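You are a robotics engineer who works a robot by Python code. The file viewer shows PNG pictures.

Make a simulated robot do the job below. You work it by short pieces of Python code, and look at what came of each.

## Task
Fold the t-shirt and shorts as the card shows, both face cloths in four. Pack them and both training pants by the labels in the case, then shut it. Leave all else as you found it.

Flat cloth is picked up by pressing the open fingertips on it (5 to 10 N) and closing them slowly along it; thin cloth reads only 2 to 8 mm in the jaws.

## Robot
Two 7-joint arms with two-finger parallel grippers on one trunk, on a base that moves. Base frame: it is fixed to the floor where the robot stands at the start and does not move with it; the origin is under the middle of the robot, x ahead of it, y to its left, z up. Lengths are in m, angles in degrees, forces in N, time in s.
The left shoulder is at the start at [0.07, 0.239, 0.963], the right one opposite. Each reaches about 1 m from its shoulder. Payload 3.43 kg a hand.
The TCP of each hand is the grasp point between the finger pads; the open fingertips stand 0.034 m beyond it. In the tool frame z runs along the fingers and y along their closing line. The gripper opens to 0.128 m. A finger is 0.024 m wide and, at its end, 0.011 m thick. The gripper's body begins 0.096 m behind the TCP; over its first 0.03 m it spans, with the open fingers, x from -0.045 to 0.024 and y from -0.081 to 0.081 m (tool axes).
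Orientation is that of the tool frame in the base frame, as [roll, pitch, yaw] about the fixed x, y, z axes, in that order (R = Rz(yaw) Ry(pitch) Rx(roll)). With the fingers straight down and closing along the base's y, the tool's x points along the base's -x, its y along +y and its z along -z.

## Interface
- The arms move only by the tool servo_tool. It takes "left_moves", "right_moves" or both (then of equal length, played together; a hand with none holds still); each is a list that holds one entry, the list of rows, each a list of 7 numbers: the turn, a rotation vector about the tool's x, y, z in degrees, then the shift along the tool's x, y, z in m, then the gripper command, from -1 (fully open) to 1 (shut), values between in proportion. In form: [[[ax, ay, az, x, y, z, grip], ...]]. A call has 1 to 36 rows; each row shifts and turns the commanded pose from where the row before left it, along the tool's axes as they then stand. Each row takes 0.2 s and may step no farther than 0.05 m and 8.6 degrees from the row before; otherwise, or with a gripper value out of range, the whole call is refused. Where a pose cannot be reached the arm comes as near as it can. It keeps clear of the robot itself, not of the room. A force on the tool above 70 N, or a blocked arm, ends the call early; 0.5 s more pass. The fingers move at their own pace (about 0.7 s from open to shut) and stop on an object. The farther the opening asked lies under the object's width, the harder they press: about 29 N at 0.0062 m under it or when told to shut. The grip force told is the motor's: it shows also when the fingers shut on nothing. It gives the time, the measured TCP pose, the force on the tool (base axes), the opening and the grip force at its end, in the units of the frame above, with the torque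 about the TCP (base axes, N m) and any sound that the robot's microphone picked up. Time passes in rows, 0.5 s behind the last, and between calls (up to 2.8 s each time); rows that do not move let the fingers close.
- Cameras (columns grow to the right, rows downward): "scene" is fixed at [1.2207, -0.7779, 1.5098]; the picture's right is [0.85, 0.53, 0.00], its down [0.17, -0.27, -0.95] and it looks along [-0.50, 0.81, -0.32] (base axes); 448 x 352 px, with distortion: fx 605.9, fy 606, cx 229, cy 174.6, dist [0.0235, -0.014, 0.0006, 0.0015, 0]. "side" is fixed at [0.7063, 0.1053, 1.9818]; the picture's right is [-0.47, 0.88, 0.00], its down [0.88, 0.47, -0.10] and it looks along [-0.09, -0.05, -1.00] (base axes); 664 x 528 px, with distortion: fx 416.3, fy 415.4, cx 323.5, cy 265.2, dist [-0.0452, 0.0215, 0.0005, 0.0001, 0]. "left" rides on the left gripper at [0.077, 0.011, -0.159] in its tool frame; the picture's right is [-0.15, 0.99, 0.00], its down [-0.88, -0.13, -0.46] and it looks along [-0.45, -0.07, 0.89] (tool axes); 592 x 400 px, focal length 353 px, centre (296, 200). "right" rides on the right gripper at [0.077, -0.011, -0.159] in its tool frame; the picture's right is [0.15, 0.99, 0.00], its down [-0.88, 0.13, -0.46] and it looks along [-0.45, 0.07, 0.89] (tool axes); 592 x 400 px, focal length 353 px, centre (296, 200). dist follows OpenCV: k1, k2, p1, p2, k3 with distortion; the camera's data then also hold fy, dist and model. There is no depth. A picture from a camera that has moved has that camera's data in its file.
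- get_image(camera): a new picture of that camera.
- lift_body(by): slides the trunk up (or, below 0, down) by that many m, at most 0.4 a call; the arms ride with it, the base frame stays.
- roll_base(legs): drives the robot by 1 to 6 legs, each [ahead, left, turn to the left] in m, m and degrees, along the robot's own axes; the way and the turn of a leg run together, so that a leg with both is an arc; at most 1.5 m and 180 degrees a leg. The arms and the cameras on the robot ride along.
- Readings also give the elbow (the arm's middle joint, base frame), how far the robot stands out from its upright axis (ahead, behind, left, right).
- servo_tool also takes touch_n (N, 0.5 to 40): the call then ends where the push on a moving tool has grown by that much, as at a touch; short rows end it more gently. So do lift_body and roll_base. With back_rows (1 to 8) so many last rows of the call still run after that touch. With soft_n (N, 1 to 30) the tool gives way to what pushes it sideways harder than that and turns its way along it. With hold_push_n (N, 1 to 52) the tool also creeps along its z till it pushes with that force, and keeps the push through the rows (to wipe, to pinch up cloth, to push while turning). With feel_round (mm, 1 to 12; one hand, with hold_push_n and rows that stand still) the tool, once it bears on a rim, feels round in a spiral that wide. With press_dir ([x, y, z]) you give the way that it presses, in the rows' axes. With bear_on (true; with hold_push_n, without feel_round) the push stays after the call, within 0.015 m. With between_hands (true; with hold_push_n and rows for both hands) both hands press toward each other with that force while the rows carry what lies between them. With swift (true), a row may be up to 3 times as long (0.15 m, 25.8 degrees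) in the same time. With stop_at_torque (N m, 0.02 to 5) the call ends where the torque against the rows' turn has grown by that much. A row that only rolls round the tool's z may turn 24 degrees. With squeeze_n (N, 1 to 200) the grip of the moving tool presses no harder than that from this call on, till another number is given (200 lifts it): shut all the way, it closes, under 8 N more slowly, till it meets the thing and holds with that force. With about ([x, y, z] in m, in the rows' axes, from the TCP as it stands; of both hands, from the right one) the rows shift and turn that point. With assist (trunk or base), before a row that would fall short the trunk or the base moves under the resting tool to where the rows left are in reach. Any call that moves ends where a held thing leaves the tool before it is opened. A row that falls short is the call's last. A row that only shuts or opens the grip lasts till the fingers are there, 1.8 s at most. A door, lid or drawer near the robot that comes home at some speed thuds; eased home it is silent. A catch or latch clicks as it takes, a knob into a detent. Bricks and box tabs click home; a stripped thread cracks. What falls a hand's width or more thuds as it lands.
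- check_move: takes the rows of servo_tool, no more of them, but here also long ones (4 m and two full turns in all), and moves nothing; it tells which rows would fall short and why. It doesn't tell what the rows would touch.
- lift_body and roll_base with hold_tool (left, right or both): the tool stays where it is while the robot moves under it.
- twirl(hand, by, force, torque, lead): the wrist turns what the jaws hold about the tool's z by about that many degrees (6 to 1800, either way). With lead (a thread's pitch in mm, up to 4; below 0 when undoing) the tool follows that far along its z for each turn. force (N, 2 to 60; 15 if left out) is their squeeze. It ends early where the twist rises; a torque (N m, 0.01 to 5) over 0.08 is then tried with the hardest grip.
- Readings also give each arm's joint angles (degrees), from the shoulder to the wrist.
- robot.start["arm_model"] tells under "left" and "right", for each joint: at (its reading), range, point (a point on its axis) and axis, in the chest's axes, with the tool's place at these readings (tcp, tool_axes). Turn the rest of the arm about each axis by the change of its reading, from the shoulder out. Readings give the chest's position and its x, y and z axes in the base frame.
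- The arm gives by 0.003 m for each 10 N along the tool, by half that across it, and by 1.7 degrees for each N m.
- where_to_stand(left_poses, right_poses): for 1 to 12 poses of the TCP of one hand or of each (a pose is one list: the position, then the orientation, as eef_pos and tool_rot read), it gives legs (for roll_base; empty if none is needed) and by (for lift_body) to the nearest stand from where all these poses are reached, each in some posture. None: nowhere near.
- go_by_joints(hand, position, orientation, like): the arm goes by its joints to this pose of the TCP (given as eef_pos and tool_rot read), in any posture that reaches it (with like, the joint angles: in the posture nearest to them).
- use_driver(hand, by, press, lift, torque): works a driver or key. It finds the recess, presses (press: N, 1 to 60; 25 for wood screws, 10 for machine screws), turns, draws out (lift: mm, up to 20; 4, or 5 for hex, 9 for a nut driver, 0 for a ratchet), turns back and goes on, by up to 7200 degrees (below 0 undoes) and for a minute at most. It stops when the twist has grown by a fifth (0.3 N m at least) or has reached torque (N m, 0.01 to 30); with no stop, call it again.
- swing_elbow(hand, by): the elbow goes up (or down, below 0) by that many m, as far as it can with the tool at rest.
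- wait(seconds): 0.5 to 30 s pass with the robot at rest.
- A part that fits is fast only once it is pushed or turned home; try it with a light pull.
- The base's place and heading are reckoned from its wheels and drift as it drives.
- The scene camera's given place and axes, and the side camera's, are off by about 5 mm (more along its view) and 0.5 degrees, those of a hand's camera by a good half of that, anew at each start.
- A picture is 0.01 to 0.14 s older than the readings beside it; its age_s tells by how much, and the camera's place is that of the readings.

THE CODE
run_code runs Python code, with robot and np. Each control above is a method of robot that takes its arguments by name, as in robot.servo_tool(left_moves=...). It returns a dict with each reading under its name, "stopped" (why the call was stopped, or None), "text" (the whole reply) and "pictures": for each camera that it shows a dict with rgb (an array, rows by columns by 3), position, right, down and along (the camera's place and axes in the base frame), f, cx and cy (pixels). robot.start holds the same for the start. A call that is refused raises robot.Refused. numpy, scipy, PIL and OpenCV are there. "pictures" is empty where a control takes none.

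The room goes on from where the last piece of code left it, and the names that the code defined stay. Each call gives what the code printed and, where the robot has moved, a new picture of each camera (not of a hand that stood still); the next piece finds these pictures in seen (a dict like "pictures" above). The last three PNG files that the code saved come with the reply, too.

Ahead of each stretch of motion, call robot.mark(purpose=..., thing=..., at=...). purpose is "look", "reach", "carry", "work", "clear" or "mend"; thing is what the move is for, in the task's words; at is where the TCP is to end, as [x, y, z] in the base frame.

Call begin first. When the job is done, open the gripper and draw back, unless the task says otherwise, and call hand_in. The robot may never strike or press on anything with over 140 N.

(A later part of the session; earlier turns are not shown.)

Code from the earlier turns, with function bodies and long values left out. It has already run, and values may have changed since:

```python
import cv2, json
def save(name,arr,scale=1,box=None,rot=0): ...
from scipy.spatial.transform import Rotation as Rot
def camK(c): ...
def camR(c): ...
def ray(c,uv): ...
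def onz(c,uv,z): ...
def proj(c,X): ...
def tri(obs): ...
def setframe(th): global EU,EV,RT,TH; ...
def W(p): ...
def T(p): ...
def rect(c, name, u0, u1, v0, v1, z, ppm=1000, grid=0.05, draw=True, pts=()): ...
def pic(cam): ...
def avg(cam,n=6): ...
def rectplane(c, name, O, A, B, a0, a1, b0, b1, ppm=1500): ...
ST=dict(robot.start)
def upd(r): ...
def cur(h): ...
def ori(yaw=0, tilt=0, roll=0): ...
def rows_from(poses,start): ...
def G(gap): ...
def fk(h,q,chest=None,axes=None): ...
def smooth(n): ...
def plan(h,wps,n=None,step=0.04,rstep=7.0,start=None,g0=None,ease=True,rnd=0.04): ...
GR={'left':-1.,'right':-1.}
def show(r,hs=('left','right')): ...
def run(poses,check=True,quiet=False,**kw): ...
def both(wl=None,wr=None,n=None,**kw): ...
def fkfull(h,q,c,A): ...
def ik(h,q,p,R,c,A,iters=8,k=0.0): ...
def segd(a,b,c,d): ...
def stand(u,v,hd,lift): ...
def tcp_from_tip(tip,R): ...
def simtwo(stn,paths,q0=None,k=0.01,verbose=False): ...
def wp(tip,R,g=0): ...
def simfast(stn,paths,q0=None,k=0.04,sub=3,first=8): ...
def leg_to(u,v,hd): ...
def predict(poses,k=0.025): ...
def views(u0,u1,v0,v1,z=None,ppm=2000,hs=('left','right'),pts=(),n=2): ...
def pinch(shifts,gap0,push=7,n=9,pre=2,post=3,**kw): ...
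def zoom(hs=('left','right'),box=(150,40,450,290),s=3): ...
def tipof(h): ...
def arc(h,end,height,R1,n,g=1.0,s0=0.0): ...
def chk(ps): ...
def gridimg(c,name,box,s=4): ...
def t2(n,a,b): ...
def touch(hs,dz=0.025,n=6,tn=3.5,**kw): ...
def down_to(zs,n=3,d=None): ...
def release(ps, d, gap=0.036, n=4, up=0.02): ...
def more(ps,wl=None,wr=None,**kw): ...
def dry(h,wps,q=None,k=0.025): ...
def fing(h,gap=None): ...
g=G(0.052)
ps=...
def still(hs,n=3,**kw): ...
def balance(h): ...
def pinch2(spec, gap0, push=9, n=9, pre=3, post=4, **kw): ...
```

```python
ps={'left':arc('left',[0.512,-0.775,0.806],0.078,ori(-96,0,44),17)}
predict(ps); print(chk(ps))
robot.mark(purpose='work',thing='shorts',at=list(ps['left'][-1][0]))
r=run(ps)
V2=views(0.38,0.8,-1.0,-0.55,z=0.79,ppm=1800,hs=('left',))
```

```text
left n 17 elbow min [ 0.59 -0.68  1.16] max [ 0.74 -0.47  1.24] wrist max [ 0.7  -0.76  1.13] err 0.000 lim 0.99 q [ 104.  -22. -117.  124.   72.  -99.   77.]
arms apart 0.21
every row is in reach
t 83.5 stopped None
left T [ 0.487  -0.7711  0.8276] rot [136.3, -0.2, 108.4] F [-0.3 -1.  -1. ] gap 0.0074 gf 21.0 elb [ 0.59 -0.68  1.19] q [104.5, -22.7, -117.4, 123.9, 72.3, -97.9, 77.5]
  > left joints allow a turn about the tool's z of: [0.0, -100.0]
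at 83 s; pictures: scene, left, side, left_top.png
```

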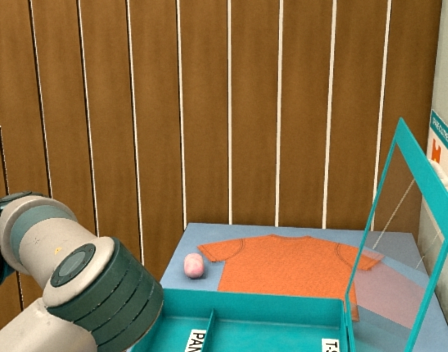

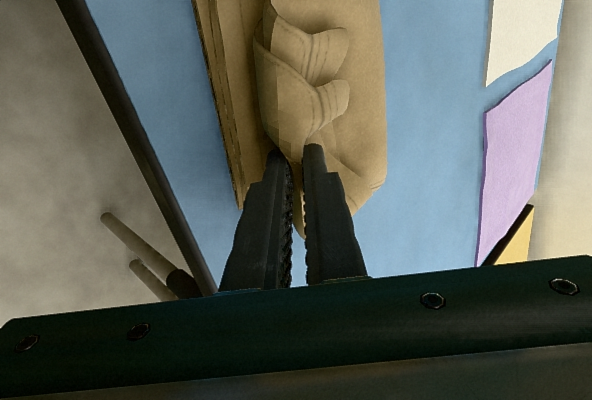

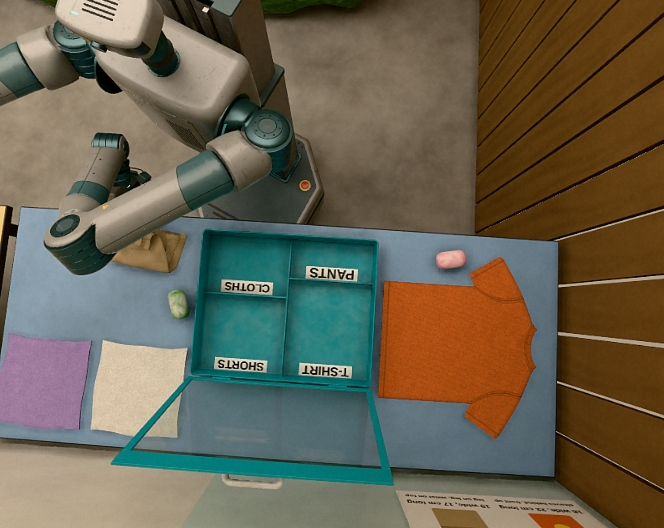

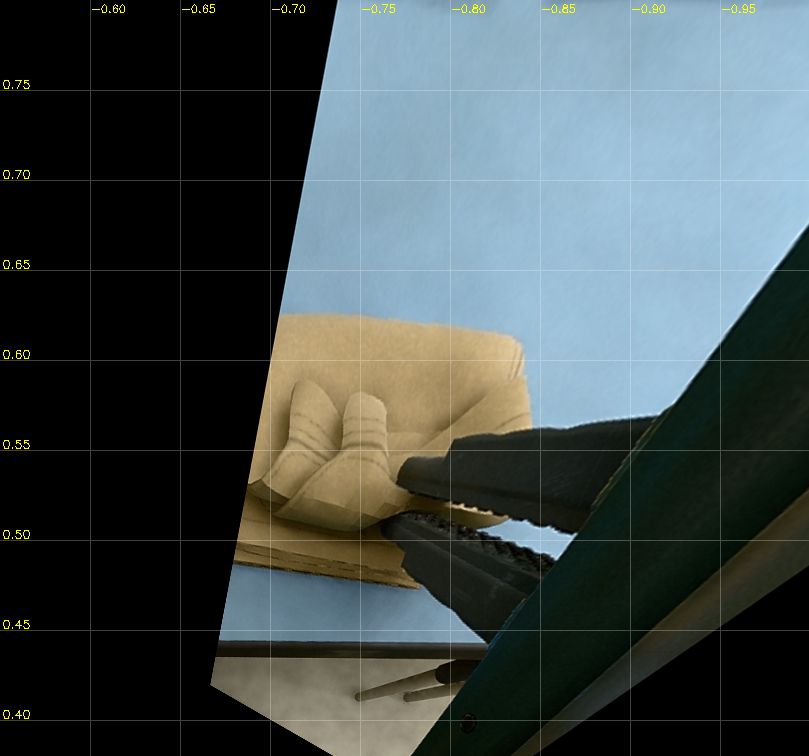

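```python
p,R=cur('left'); y=R.as_matrix()[:,1]; tp=tipof('left'); print(tp)
L_=[(p+y*0.002,R,G(0.02)),(p+y*0.008,R,G(0.04)),(p+y*0.016,R,G(0.06)),(p+y*0.02,R,G(0.07))]
ps={'left':L_}
ps=more(ps,[wp([0.485,-0.772,0.826],ori(-96,0,36),G(0.07)),wp([0.47,-0.77,0.86],ori(-96,0,24),G(0.07)),wp([0.55,-0.765,0.90],ori(-96,0,0),G(0.07))],step=0.02,rstep=6,rnd=0.02)
predict(ps); print(chk(ps))
robot.mark(purpose='clear',thing='shorts',at=list(ps['left'][-1][0]))
r=run(ps)
V2=views(0.38,0.8,-1.0,-0.55,z=0.795,ppm=1800,hs=('left',))
rect(avg('side',4),'top.png',0.38,0.8,-1.0,-0.55,0.79,ppm=1800);
```

```text
[ 0.5104 -0.7735  0.803 ]
left n 15 elbow min [ 0.59 -0.68  1.19] max [ 0.73 -0.48  1.22] wrist max [ 0.55 -0.75  1.17] err 0.000 lim 0.99 q [102.  11. -93. 114. 100. -84.  32.]
arms apart 0.20
every row is in reach
t 87.0 stopped None
left T [ 0.5498 -0.7652  0.9335] rot [180.0, 0.0, 108.2] F [-0.5 -0.3 -0.5] gap 0.0696 gf 0.0 elb [ 0.73 -0.48  1.19] q [101.3, 10.7, -92.7, 114.4, 99.8, -84.8, 32.2]
  > left joints allow a turn about the tool's z of: [200.0, -180.0]
at 87 s; pictures: scene, left, side, left_top.png, top.png
```

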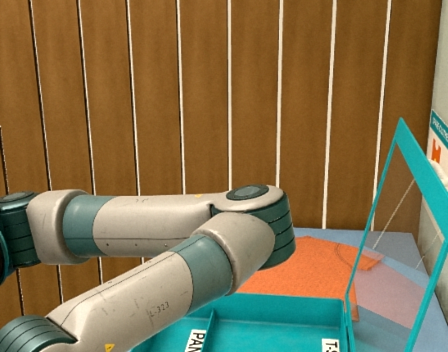

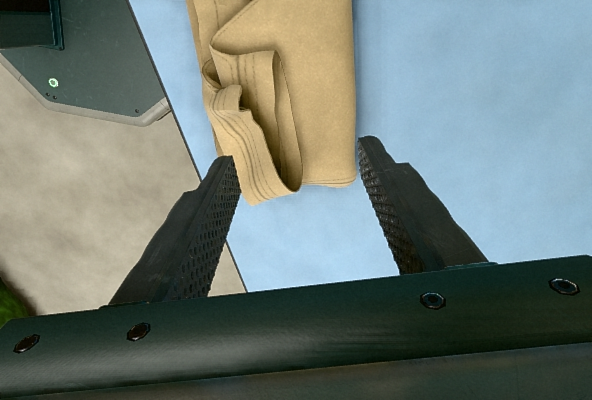

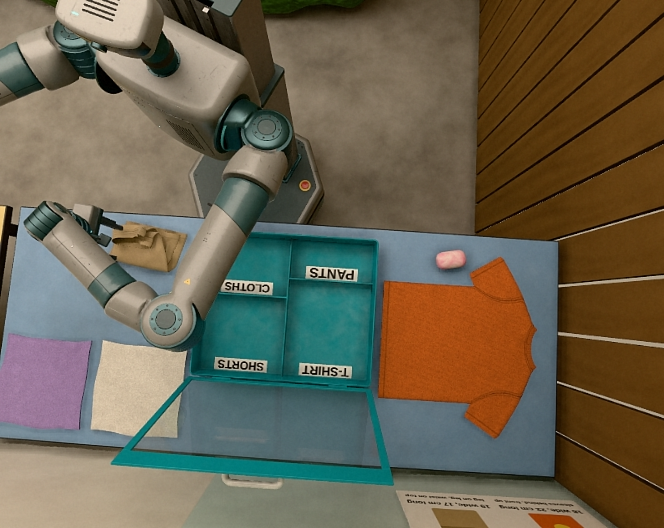

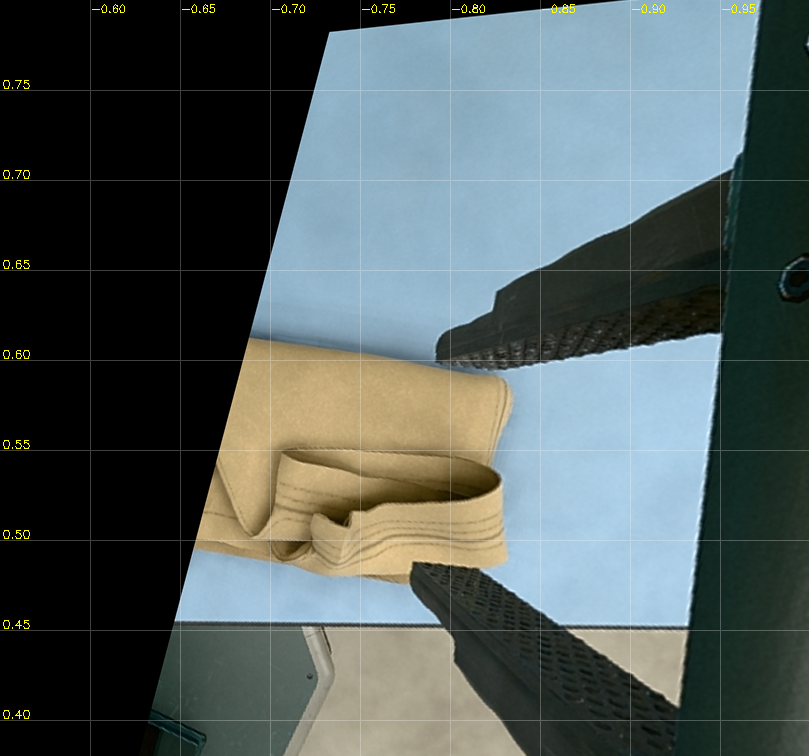

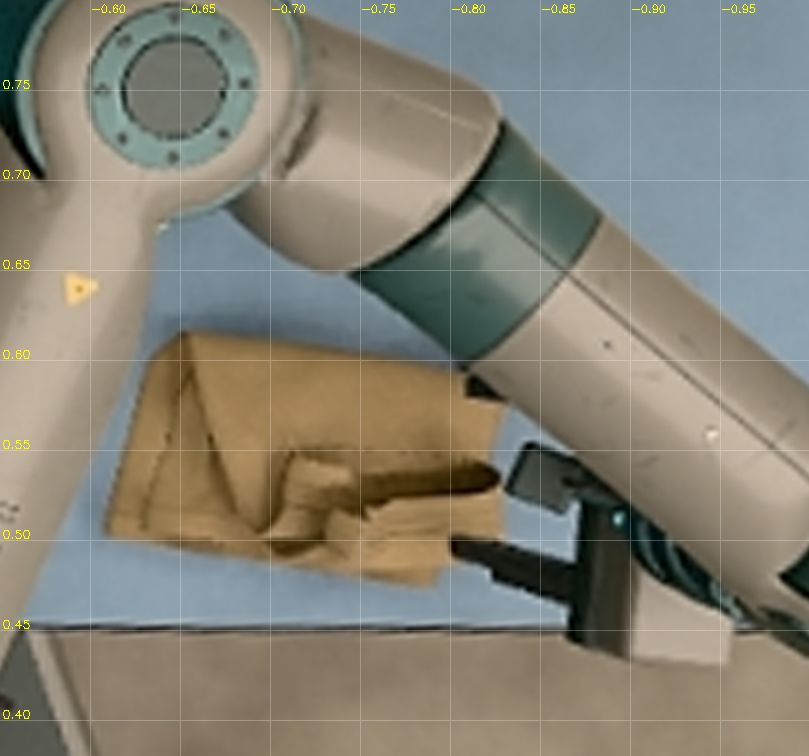

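```python
Rm=ori(-97,0,-2.5); print(T(Rm.as_matrix()[:,1]))
ps=both([wp([0.578,-0.768,0.85],Rm,1),wp([0.579,-0.768,0.797],Rm,1)],step=0.02,rnd=0.02)
ps['left']=[(p,R,min(1,g+0.5)) for p,R,g in ps['left']]
robot.mark(purpose='mend',thing='shorts',at=list(W([0.516,-0.76,0.825])))
r=run(ps,quiet=True)
r=touch(['left'],0.015,n=5)
zoom(('left',),box=(100,0,450,290),s=2.5)
```

```text
[ 0.9916 -0.1218 -0.0436]
t 90.5 stopped stopped in row 4 (left hand): the force on the tool changed by as much as was asked; the commanded pose now lies on the row's line, as far along as the tool got
left T [ 0.5811 -0.7671  0.8273] rot [-177.3, -0.1, 107.6] F [ 0.4 -0.5  1. ] gap 0.0 gf 22.5 elb [ 0.74 -0.47  1.12] q [91.5, 12.5, -99.6, 109.9, 90.6, -79.7, 25.6]
  > left joints allow a turn about the tool's z of: [190.0, -140.0]
  > stopped in row 4 (left hand): the force on the tool changed by as much as was asked; the commanded pose now lies on the row's line, as far along as the tool got
at 90 s; pictures: scene, left, side, zoom.png
```

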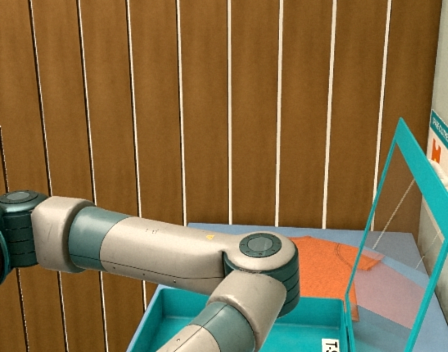

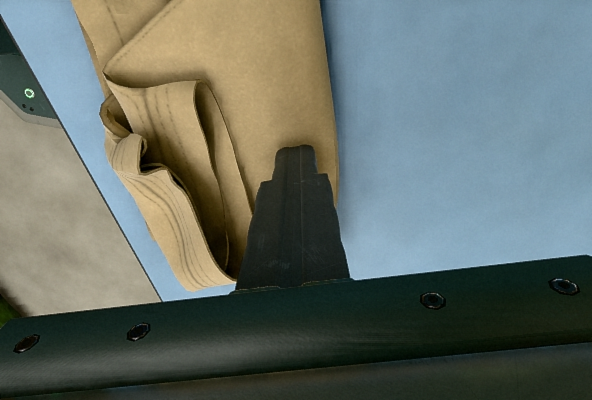

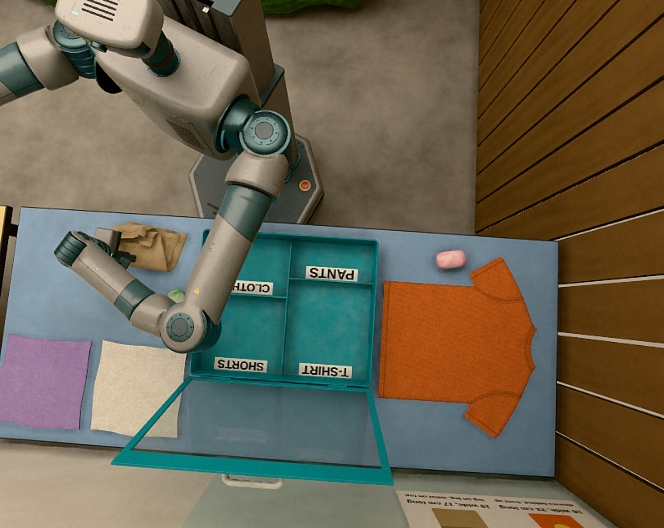

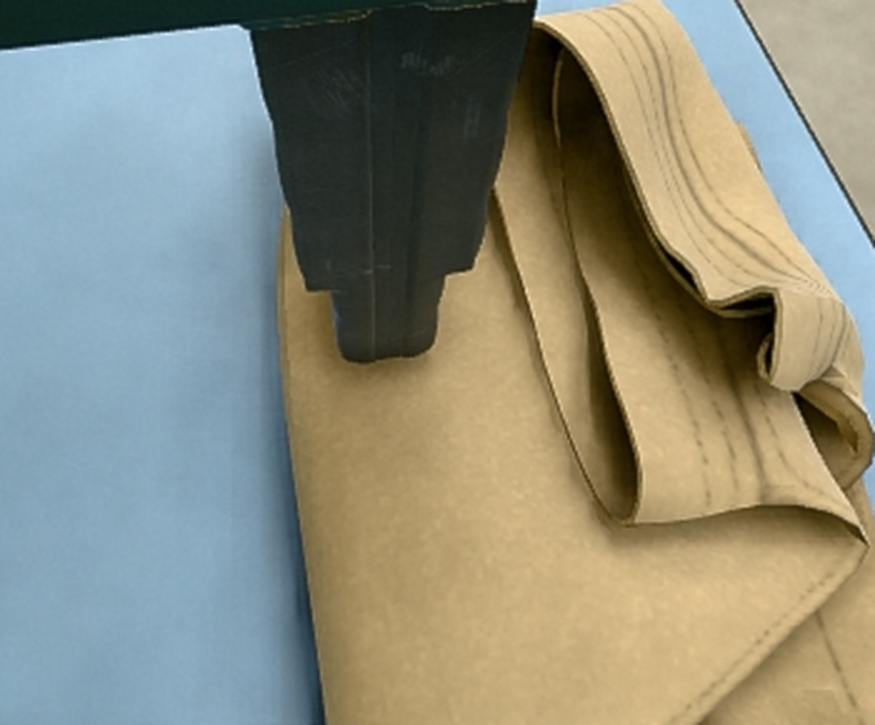

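```python
def spread(h,sign,gap=0.126,n=12,push=4,g0=0.0):
    p,R=cur(h); y=R.as_matrix()[:,1]*sign; gaps=np.linspace(g0,gap,n+1)[1:]
    ps={h:[(p,R,GR[h])]*2+[(p+y*(gp-g0)/2,R,G(gp)) for gp in gaps]}
    ps[h].append(ps[h][-1])
    return run(ps,hold_push_n=push)
r=spread('left',-1)
V2=views(0.38,0.8,-1.0,-0.55,z=0.795,ppm=1800,hs=('left',))
rect(avg('side',4),'top.png',0.38,0.8,-1.0,-0.55,0.79,ppm=1800);
```

```text
t 94.0 stopped None
left T [ 0.5175 -0.7604  0.8226] rot [-177.2, -0.3, 107.5] F [ 1.1 -0.1  0.7] gap 0.1258 gf 0.1 elb [ 0.73 -0.5   1.11] q [90.6, 8.5, -99.6, 116.6, 88.6, -79.8, 36.4]
  > left joints allow a turn about the tool's z of: [200.0, -130.0]
at 95 s; pictures: scene, left, side, left_top.png, top.png
```

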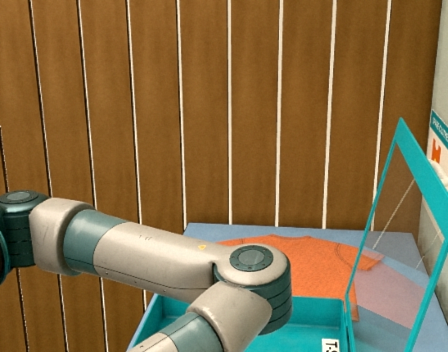

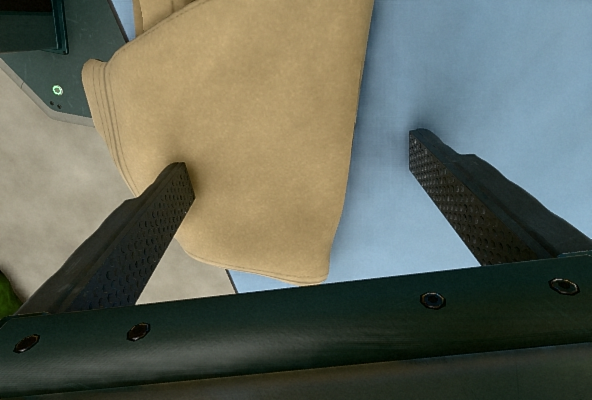

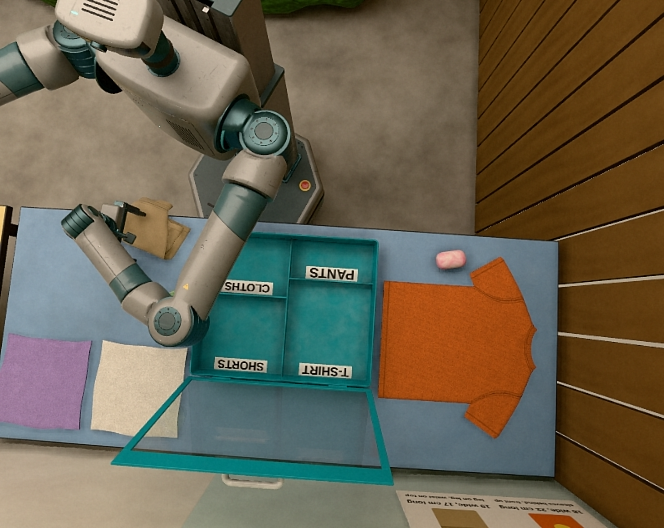

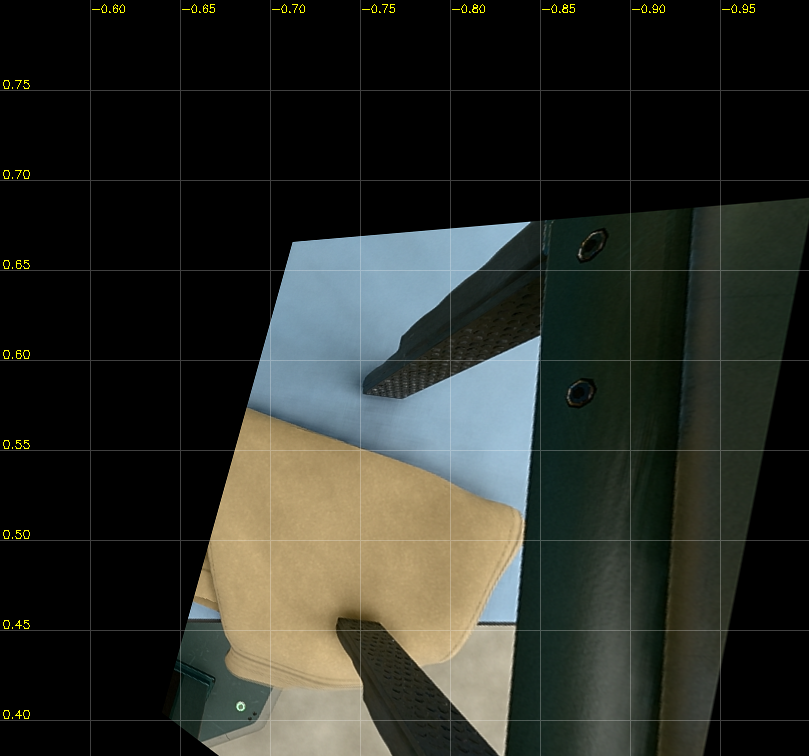

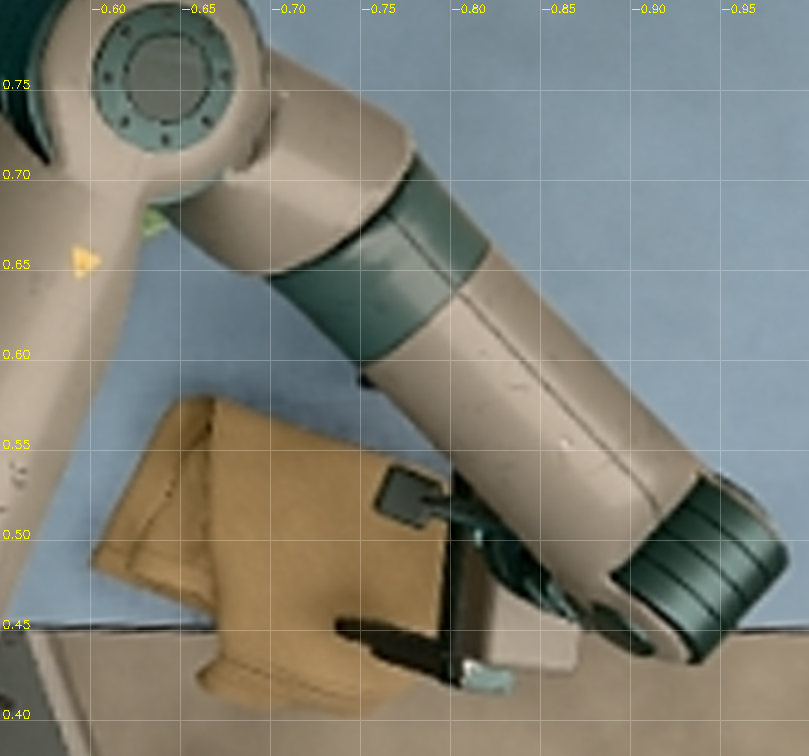

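```python
g=G(0.058); Rm=ori(-110,0,-5.5)
ps=both([wp([0.517,-0.76,0.815],ori(-100,0,-3),G(0.12)),wp([0.5245,-0.749,0.818],Rm,g),wp([0.5246,-0.748,0.792],Rm,g)],n=10,step=0.012,rstep=4,rnd=0.01)
predict(ps)
robot.mark(purpose='reach',thing='shorts',at=list(W([0.527,-0.749,0.822])))
r=run(ps,quiet=True)
still(['left'],5,hold_push_n=7); balance('left')
V2=views(0.38,0.8,-1.0,-0.55,z=0.795,ppm=1800,hs=('left',),pts=fing('left'))
```

```text
left n 10 elbow min [ 0.73 -0.5   1.1 ] max [ 0.74 -0.48  1.13] wrist max [ 0.55 -0.76  1.09] err 0.000 lim 0.71 q [ 90.  11. -98. 116.  91. -81.  20.]
arms apart 0.35
left F tool [ 0.5  0.8 -4.1] load centre y -0.0360 of +-0.0329, x -0.0066 tool y in table [ 0.936 -0.339 -0.092] z 0.8199
at 100 s; pictures: scene, left, side, left_top.png
```

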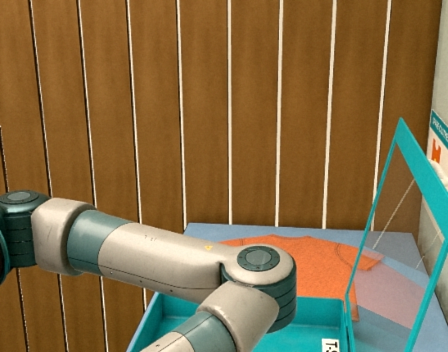

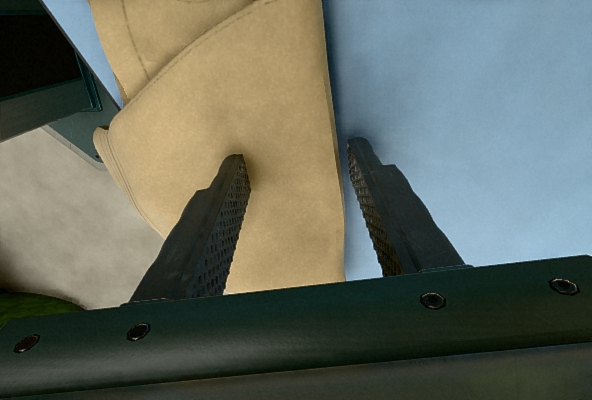

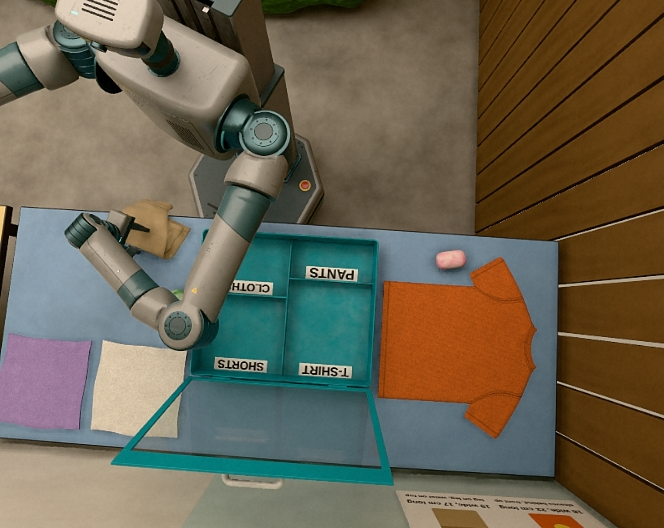

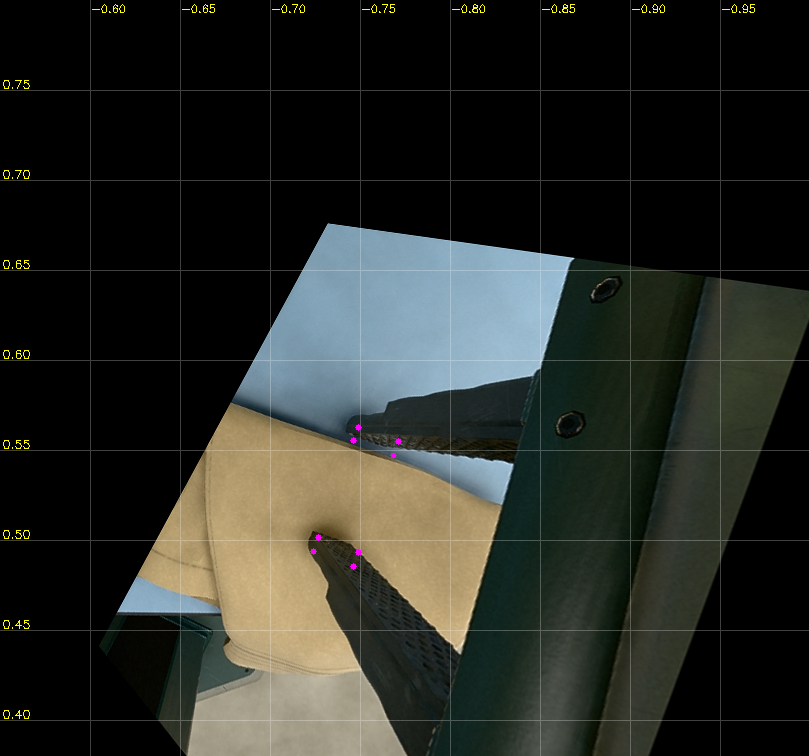

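```python
robot.mark(purpose='reach',thing='shorts',at=list(W([0.54,-0.754,0.822])))
r=pinch2({'left':([0.013,-0.005,0],0,-2.5)},0.058,push=8,n=10,pre=1)
zoom(('left',),box=(100,0,450,290),s=2.5)
```

```text
t 102.7 stopped None
left T [ 0.5394 -0.7531  0.821 ] rot [-172.1, 0.2, 94.5] F [-1.8  0.8  7.4] gap 0.0122 gf 28.8 elb [ 0.74 -0.48  1.1 ] q [88.8, 11.9, -98.0, 112.7, 93.2, -80.5, 15.5]
  > left joints allow a turn about the tool's z of: [180.0, -190.0]
at 103 s; pictures: scene, left, side, zoom.png
```

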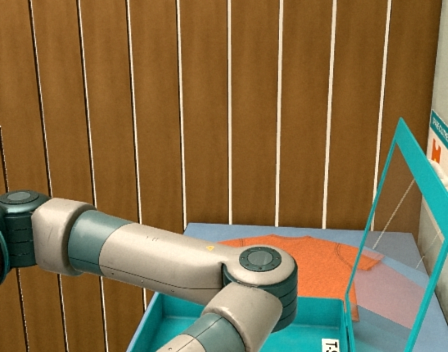

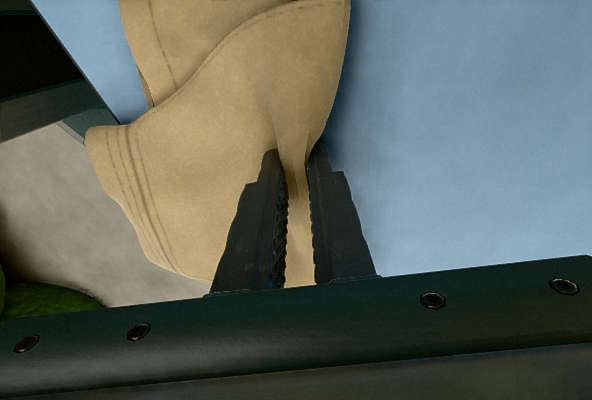

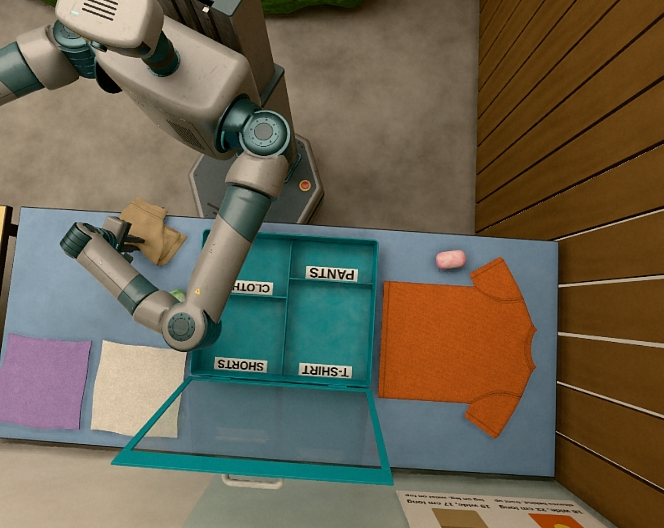

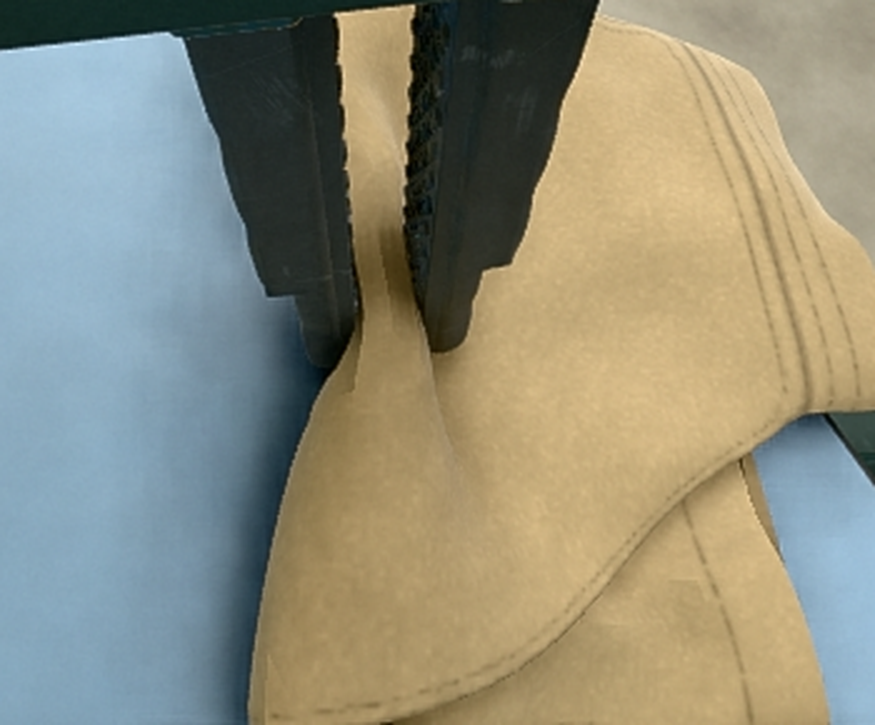

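```python
ps=both([wp([0.55,-0.75,0.90],ori(-106,0,-5),1),wp([0.58,-0.70,0.995],ori(-100,0,-3),1),wp([0.70,-0.445,0.995],ori(-90,0,0),1),wp([0.705,-0.438,0.94],ori(-90,0,0),1)],step=0.028,rnd=0.06)
predict(ps); print(chk(ps))
robot.mark(purpose='carry',thing='shorts',at=list(W([0.81,-0.438,0.83])))
r=run(ps)
V2=views(0.55,0.95,-0.65,-0.2,z=0.785,ppm=1800,hs=('left',),pts=fing('left'))
save('scene.png',avg('scene',2)['rgb'],2)
```

```text
left n 24 elbow min [ 0.69 -0.47  1.11] max [ 0.75 -0.1   1.24] wrist max [ 0.71 -0.44  1.26] err 0.000 lim 0.87 q [103.  63. -88. 129. 103. -97.   2.]
arms apart 0.34
every row is in reach
t 108.6 stopped None
left T [ 0.7041 -0.4375  0.9717] rot [179.9, 0.0, 114.5] F [ 0.1 -0.3 -0.4] gap 0.0115 gf 26.6 elb [ 0.69 -0.1   1.16] q [101.7, 63.6, -86.8, 130.0, 102.6, -97.0, 2.8]
  > left joints allow a turn about the tool's z of: [170.0, -170.0]
at 109 s; pictures: scene, left, side, left_top.png, scene.png
```

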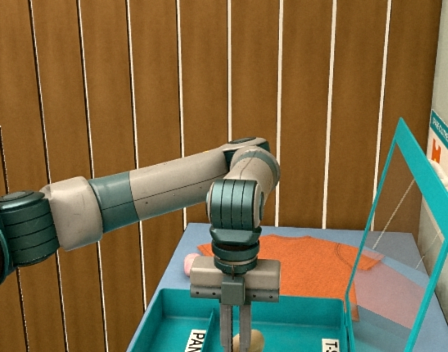

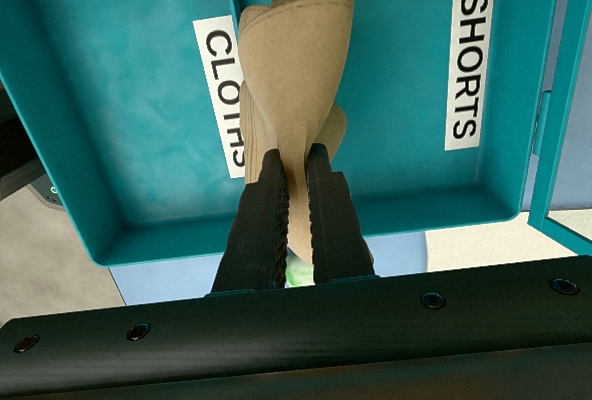

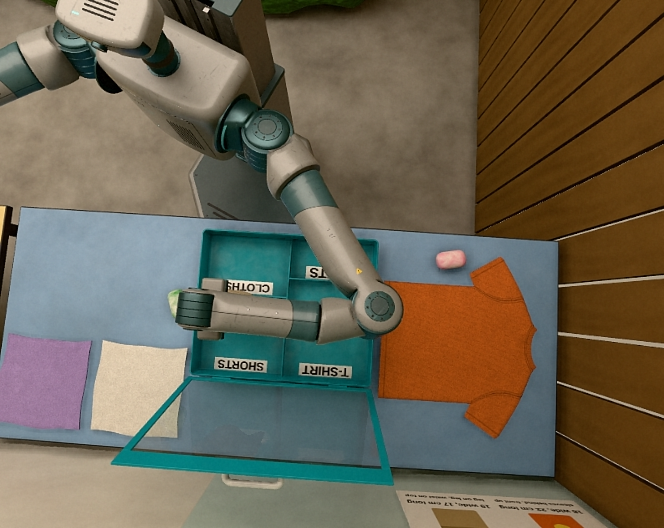

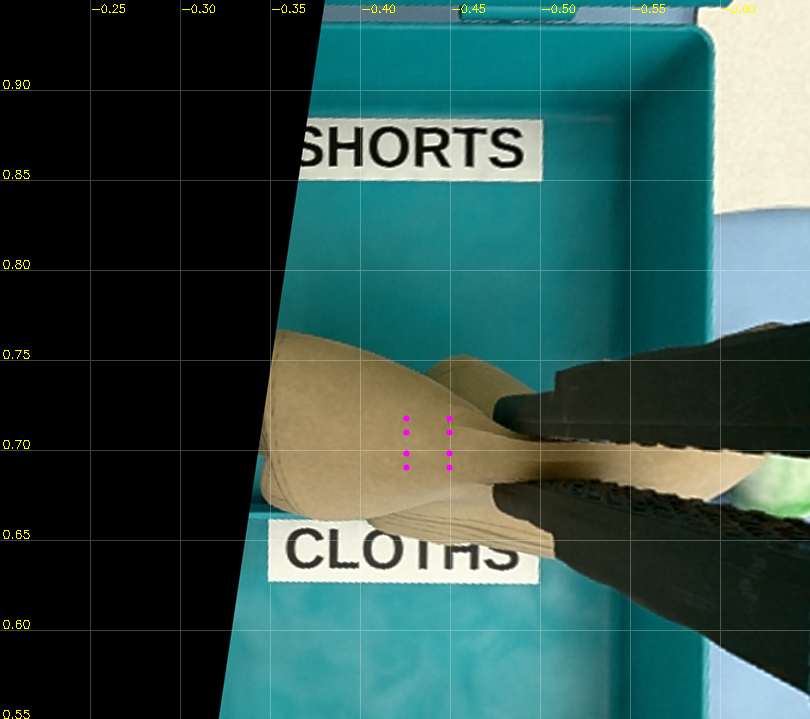

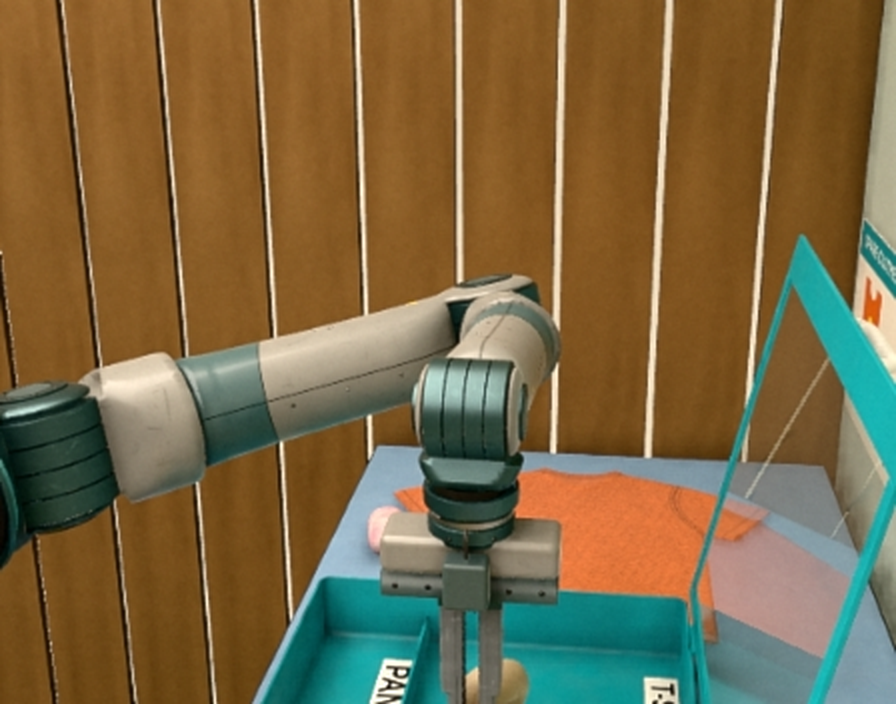

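```python
ps=both([wp([0.738,-0.436,0.908],ori(-90,0,-7),1),wp([0.748,-0.436,0.846],ori(-90,0,-9),1),wp([0.79,-0.436,0.826],ori(-90,0,3),1),wp([0.830,-0.436,0.803],ori(-90,0,15),1)],step=0.016,rstep=4,rnd=0.02)
predict(ps); print(chk(ps))
robot.mark(purpose='carry',thing='shorts',at=list(ps['left'][-1][0]))
r=run(ps)
zoom(('left',),box=(0,0,592,290),s=2)
```

```text
left n 15 elbow min [ 0.69 -0.11  1.09] max [ 0.7  -0.1   1.16] wrist max [ 0.79 -0.44  1.2 ] err 0.000 lim 0.84 q [ 84.  63. -91. 121.  70. -84.  -5.]
arms apart 0.48
every row is in reach
t 112.1 stopped None
left T [ 0.8207 -0.4362  0.8364] rot [165.1, -0.1, 114.6] F [-1.1 -0.4  0.1] gap 0.0111 gf 25.5 elb [ 0.69 -0.11  1.1 ] q [88.2, 63.3, -95.7, 121.6, 70.5, -83.0, -4.2]
  > left joints allow a turn about the tool's z of: [170.0, -180.0]
at 112 s; pictures: scene, left, side, zoom.png
```

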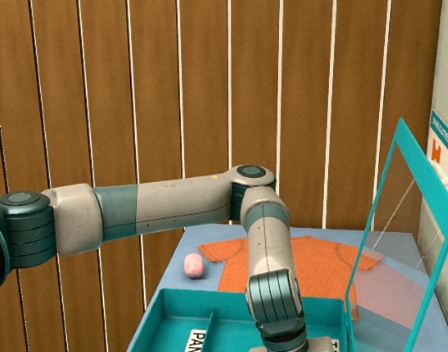

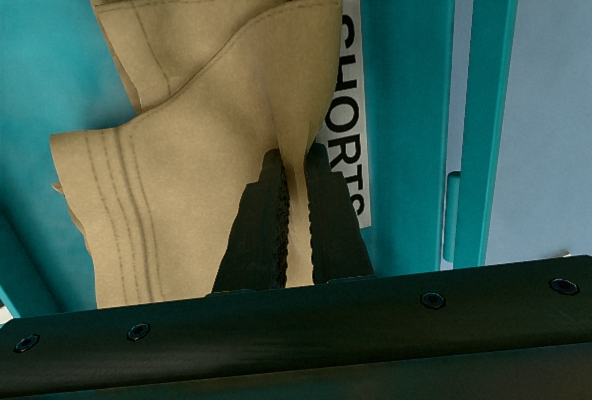

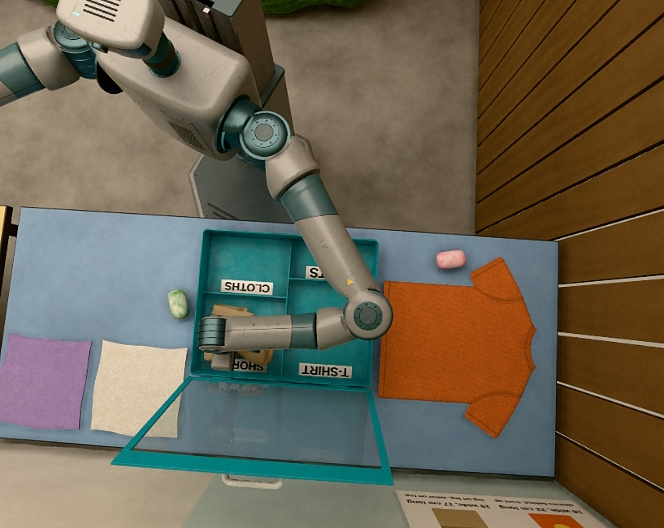

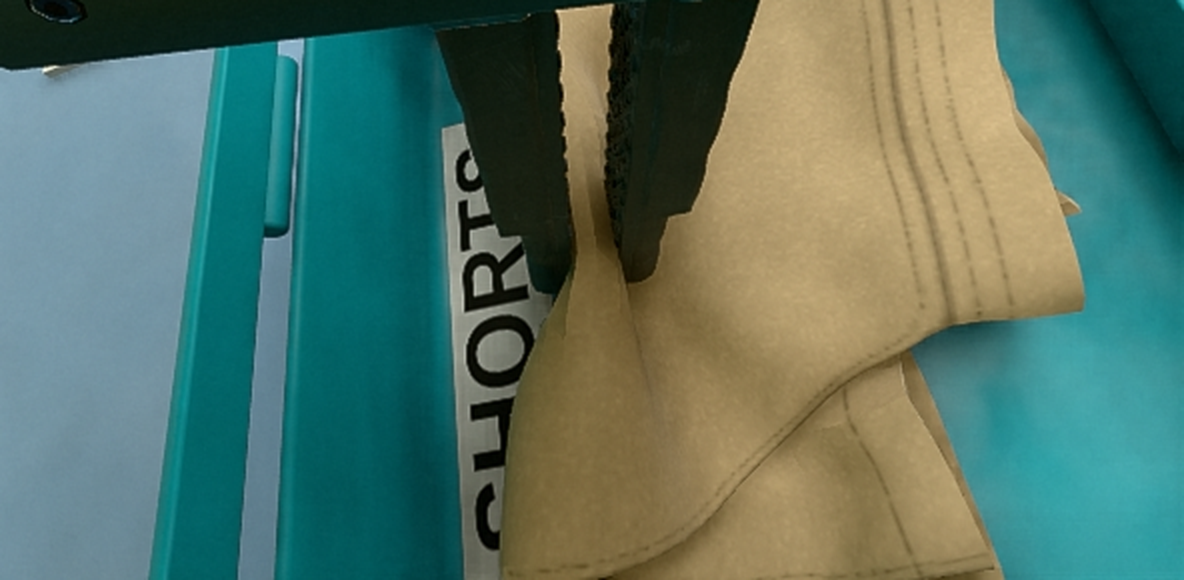

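```python
p,R=cur('left'); up=np.array([0,0,1.])
ps={'left':[(p+up*0.001,R,G(0.025)),(p+up*0.003,R,G(0.04)),(p+up*0.006,R,G(0.05)),(p+up*0.010,R,G(0.05))]}
ps=more(ps,[wp([0.82,-0.436,0.87],ori(-90,0,15),G(0.05)),wp([0.775,-0.50,0.94],ori(-90,0,5),G(0.045)),wp([0.77,-0.62,0.93],ori(-90,0,0),G(0.04))],step=0.03,rnd=0.04)
predict(ps)
robot.mark(purpose='clear',thing='shorts',at=list(ps['left'][-1][0]))
r=run(ps)
rect(avg('side',6),'top.png',0.45,0.95,-0.65,-0.2,0.795,ppm=2000);
V2=views(0.65,1.15,-1.15,-0.5,z=0.785,ppm=1500,hs=('left',))
```

```text
left n 15 elbow min [ 0.69 -0.28  1.1 ] max [ 0.76 -0.1   1.16] wrist max [ 0.77 -0.44  1.21] err 0.000 lim 0.85 q [ 98.  38. -87. 105.  98. -96.   3.]
arms apart 0.46
t 116.3 stopped None
left T [ 0.7698 -0.6204  0.9638] rot [179.8, -0.3, 114.7] F [ 0.3 -0.  -0.3] gap 0.0407 gf 0.1 elb [ 0.75 -0.28  1.17] q [99.2, 37.5, -89.1, 105.1, 98.4, -94.6, 3.7]
  > left joints allow a turn about the tool's z of: [170.0, -170.0]
at 116 s; pictures: scene, left, side, top.png, left_top.png
```

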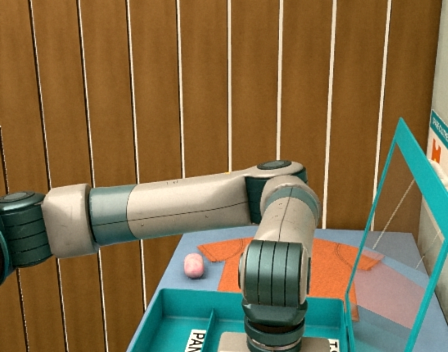

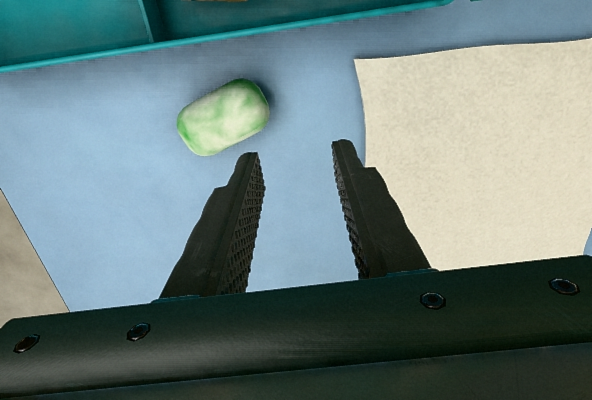

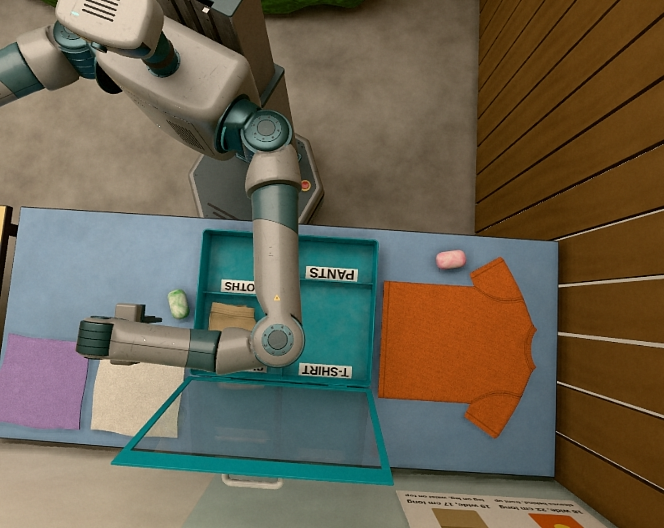

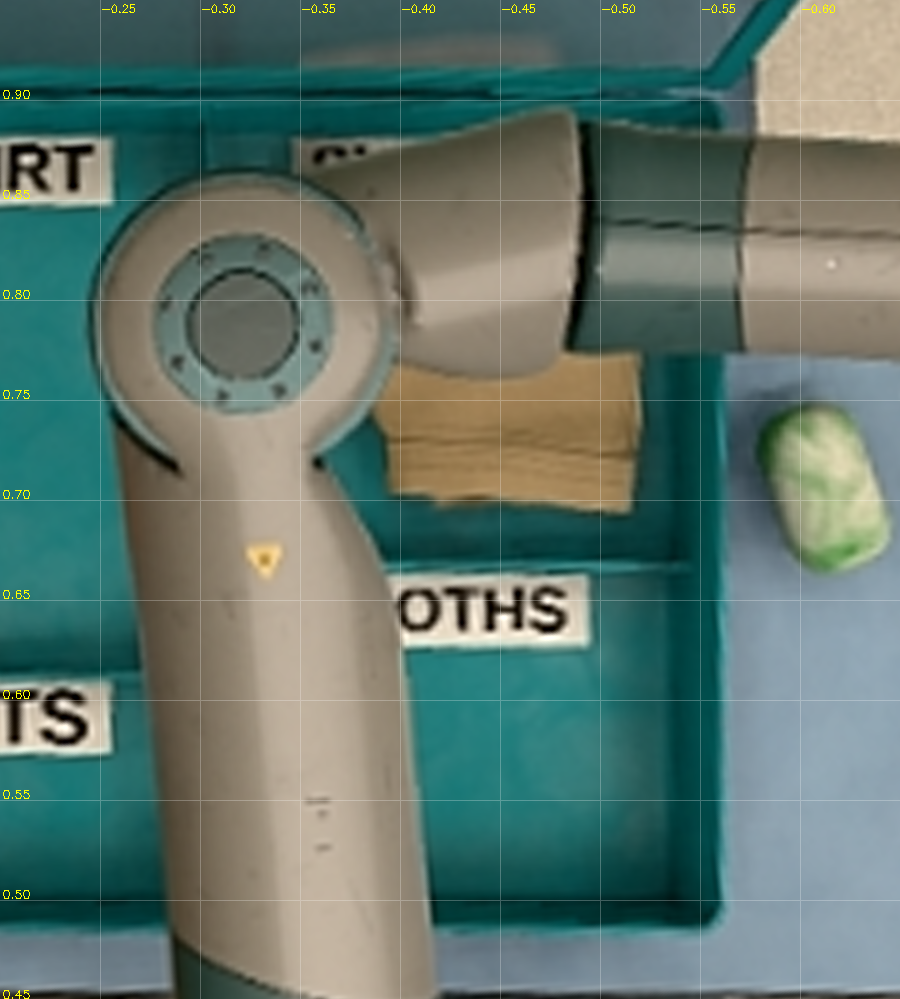

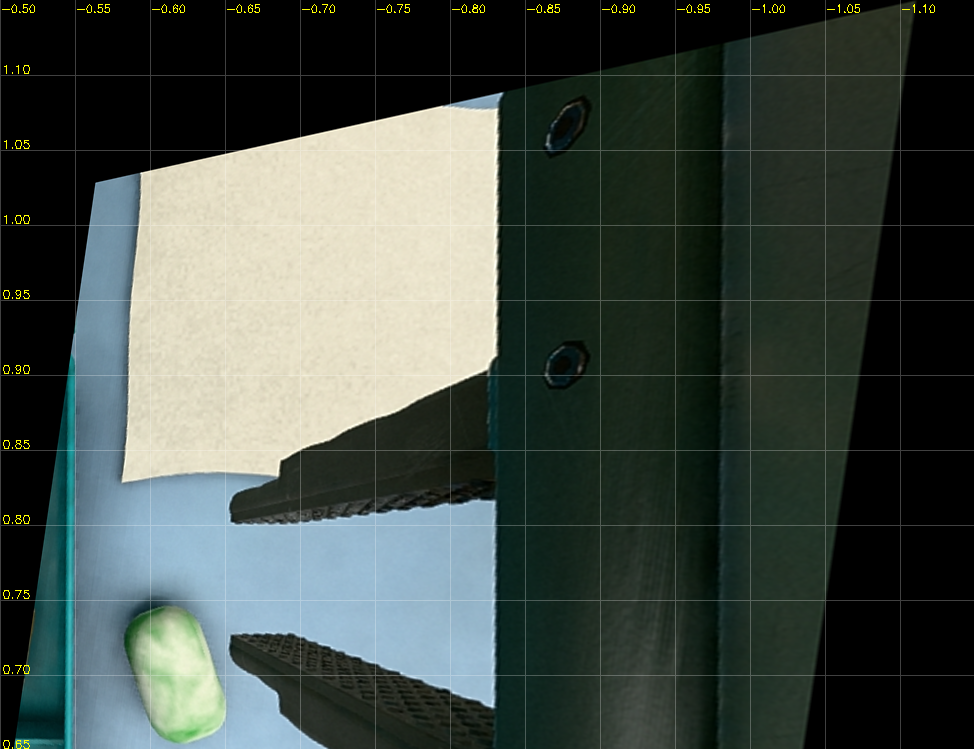

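```python
LV=avg('left',3); SV=avg('side',4)
def blob(c,box,f):
    im=c['rgb'].astype(float); m=np.zeros(im.shape[:2],np.uint8); x0,y0,x1,y1=box
    m[y0:y1,x0:x1]=f(im[y0:y1,x0:x1]); m=cv2.morphologyEx(m,cv2.MORPH_OPEN,np.ones((3,3)))
    cs,_=cv2.findContours(m,cv2.RETR_EXTERNAL,cv2.CHAIN_APPROX_NONE); return max(cs,key=cv2.contourArea)[:,0,:]
for c,box in((LV,(165,70,280,160)),(SV,(163,284,192,324))):
    ct=blob(c,box,lambda a:a[...,1]>a[...,2]+6)
    for z in(0.80,0.805):
        P_=np.array([T(onz(c,q,z))[:2] for q in ct],np.float32); print(z,cv2.minAreaRect(P_*1000))
for tl in(0,-8,-14):
    dry('left',[wp([0.707,-0.611,0.786],ori(16)),wp([0.69,-0.58,0.875],ori(14)),wp([0.60,-0.3,0.875],ori(5,tl)),wp([0.553,-0.225,0.79],ori(0,tl))]); print()
```

```text
0.8 ((704.4689331054688, -613.442138671875), (88.42102813720703, 50.77381134033203), 19.042097091674805)
0.805 ((705.6552734375, -612.3683471679688), (87.04885864257812, 49.985843658447266), 19.04224395751953)
0.8 ((706.2395629882812, -610.1465454101562), (87.7001724243164, 53.07918167114258), 19.71167755126953)
0.805 ((706.1554565429688, -608.3989868164062), (87.3292007446289, 52.85456085205078), 19.711711883544922)
left err 0.000 [ 87  39 -96 117  85 -84 120] elb [ 0.76 -0.28  1.09] wr [ 0.71 -0.61  1.06]
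left err 0.000 [ 95  43 -91 123  95 -90 120] elb [ 0.75 -0.25  1.14] wr [ 0.69 -0.58  1.15]
left err 0.071 [ 95  91 -86 144  97 -94  90] elb [0.54 0.03 1.12] wr [ 0.64 -0.29  1.15]
left err 0.115 [ 80 110 -96 144  77 -80  70] elb [0.41 0.08 1.13] wr [ 0.6  -0.19  1.05]

left err 0.000 [ 87  39 -96 117  85 -84 120] elb [ 0.76 -0.28  1.09] wr [ 0.71 -0.61  1.06]
left err 0.000 [ 95  43 -91 123  95 -90 120] elb [ 0.75 -0.25  1.14] wr [ 0.69 -0.58  1.15]
left err 0.004 [ 93  90 -86 144 104 -95  86] elb [0.55 0.03 1.12] wr [ 0.64 -0.3   1.14]
left err 0.045 [ 79 105 -94 144  86 -82  68] elb [0.44 0.07 1.13] wr [ 0.61 -0.21  1.05]

left err 0.000 [ 87  39 -96 117  85 -84 120] elb [ 0.76 -0.28  1.09] wr [ 0.71 -0.61  1.06]
left err 0.000 [ 95  43 -91 123  95 -90 120] elb [ 0.75 -0.25  1.14] wr [ 0.69 -0.58  1.15]
left err 0.000 [ 92  89 -86 140 108 -95  82] elb [0.55 0.02 1.12] wr [ 0.67 -0.29  1.14]
left err 0.000 [ 78 103 -93 143  92 -84  65] elb [0.46 0.07 1.12] wr [ 0.62 -0.22  1.05]
at 116 s; pictures: none, as the robot has not moved
```

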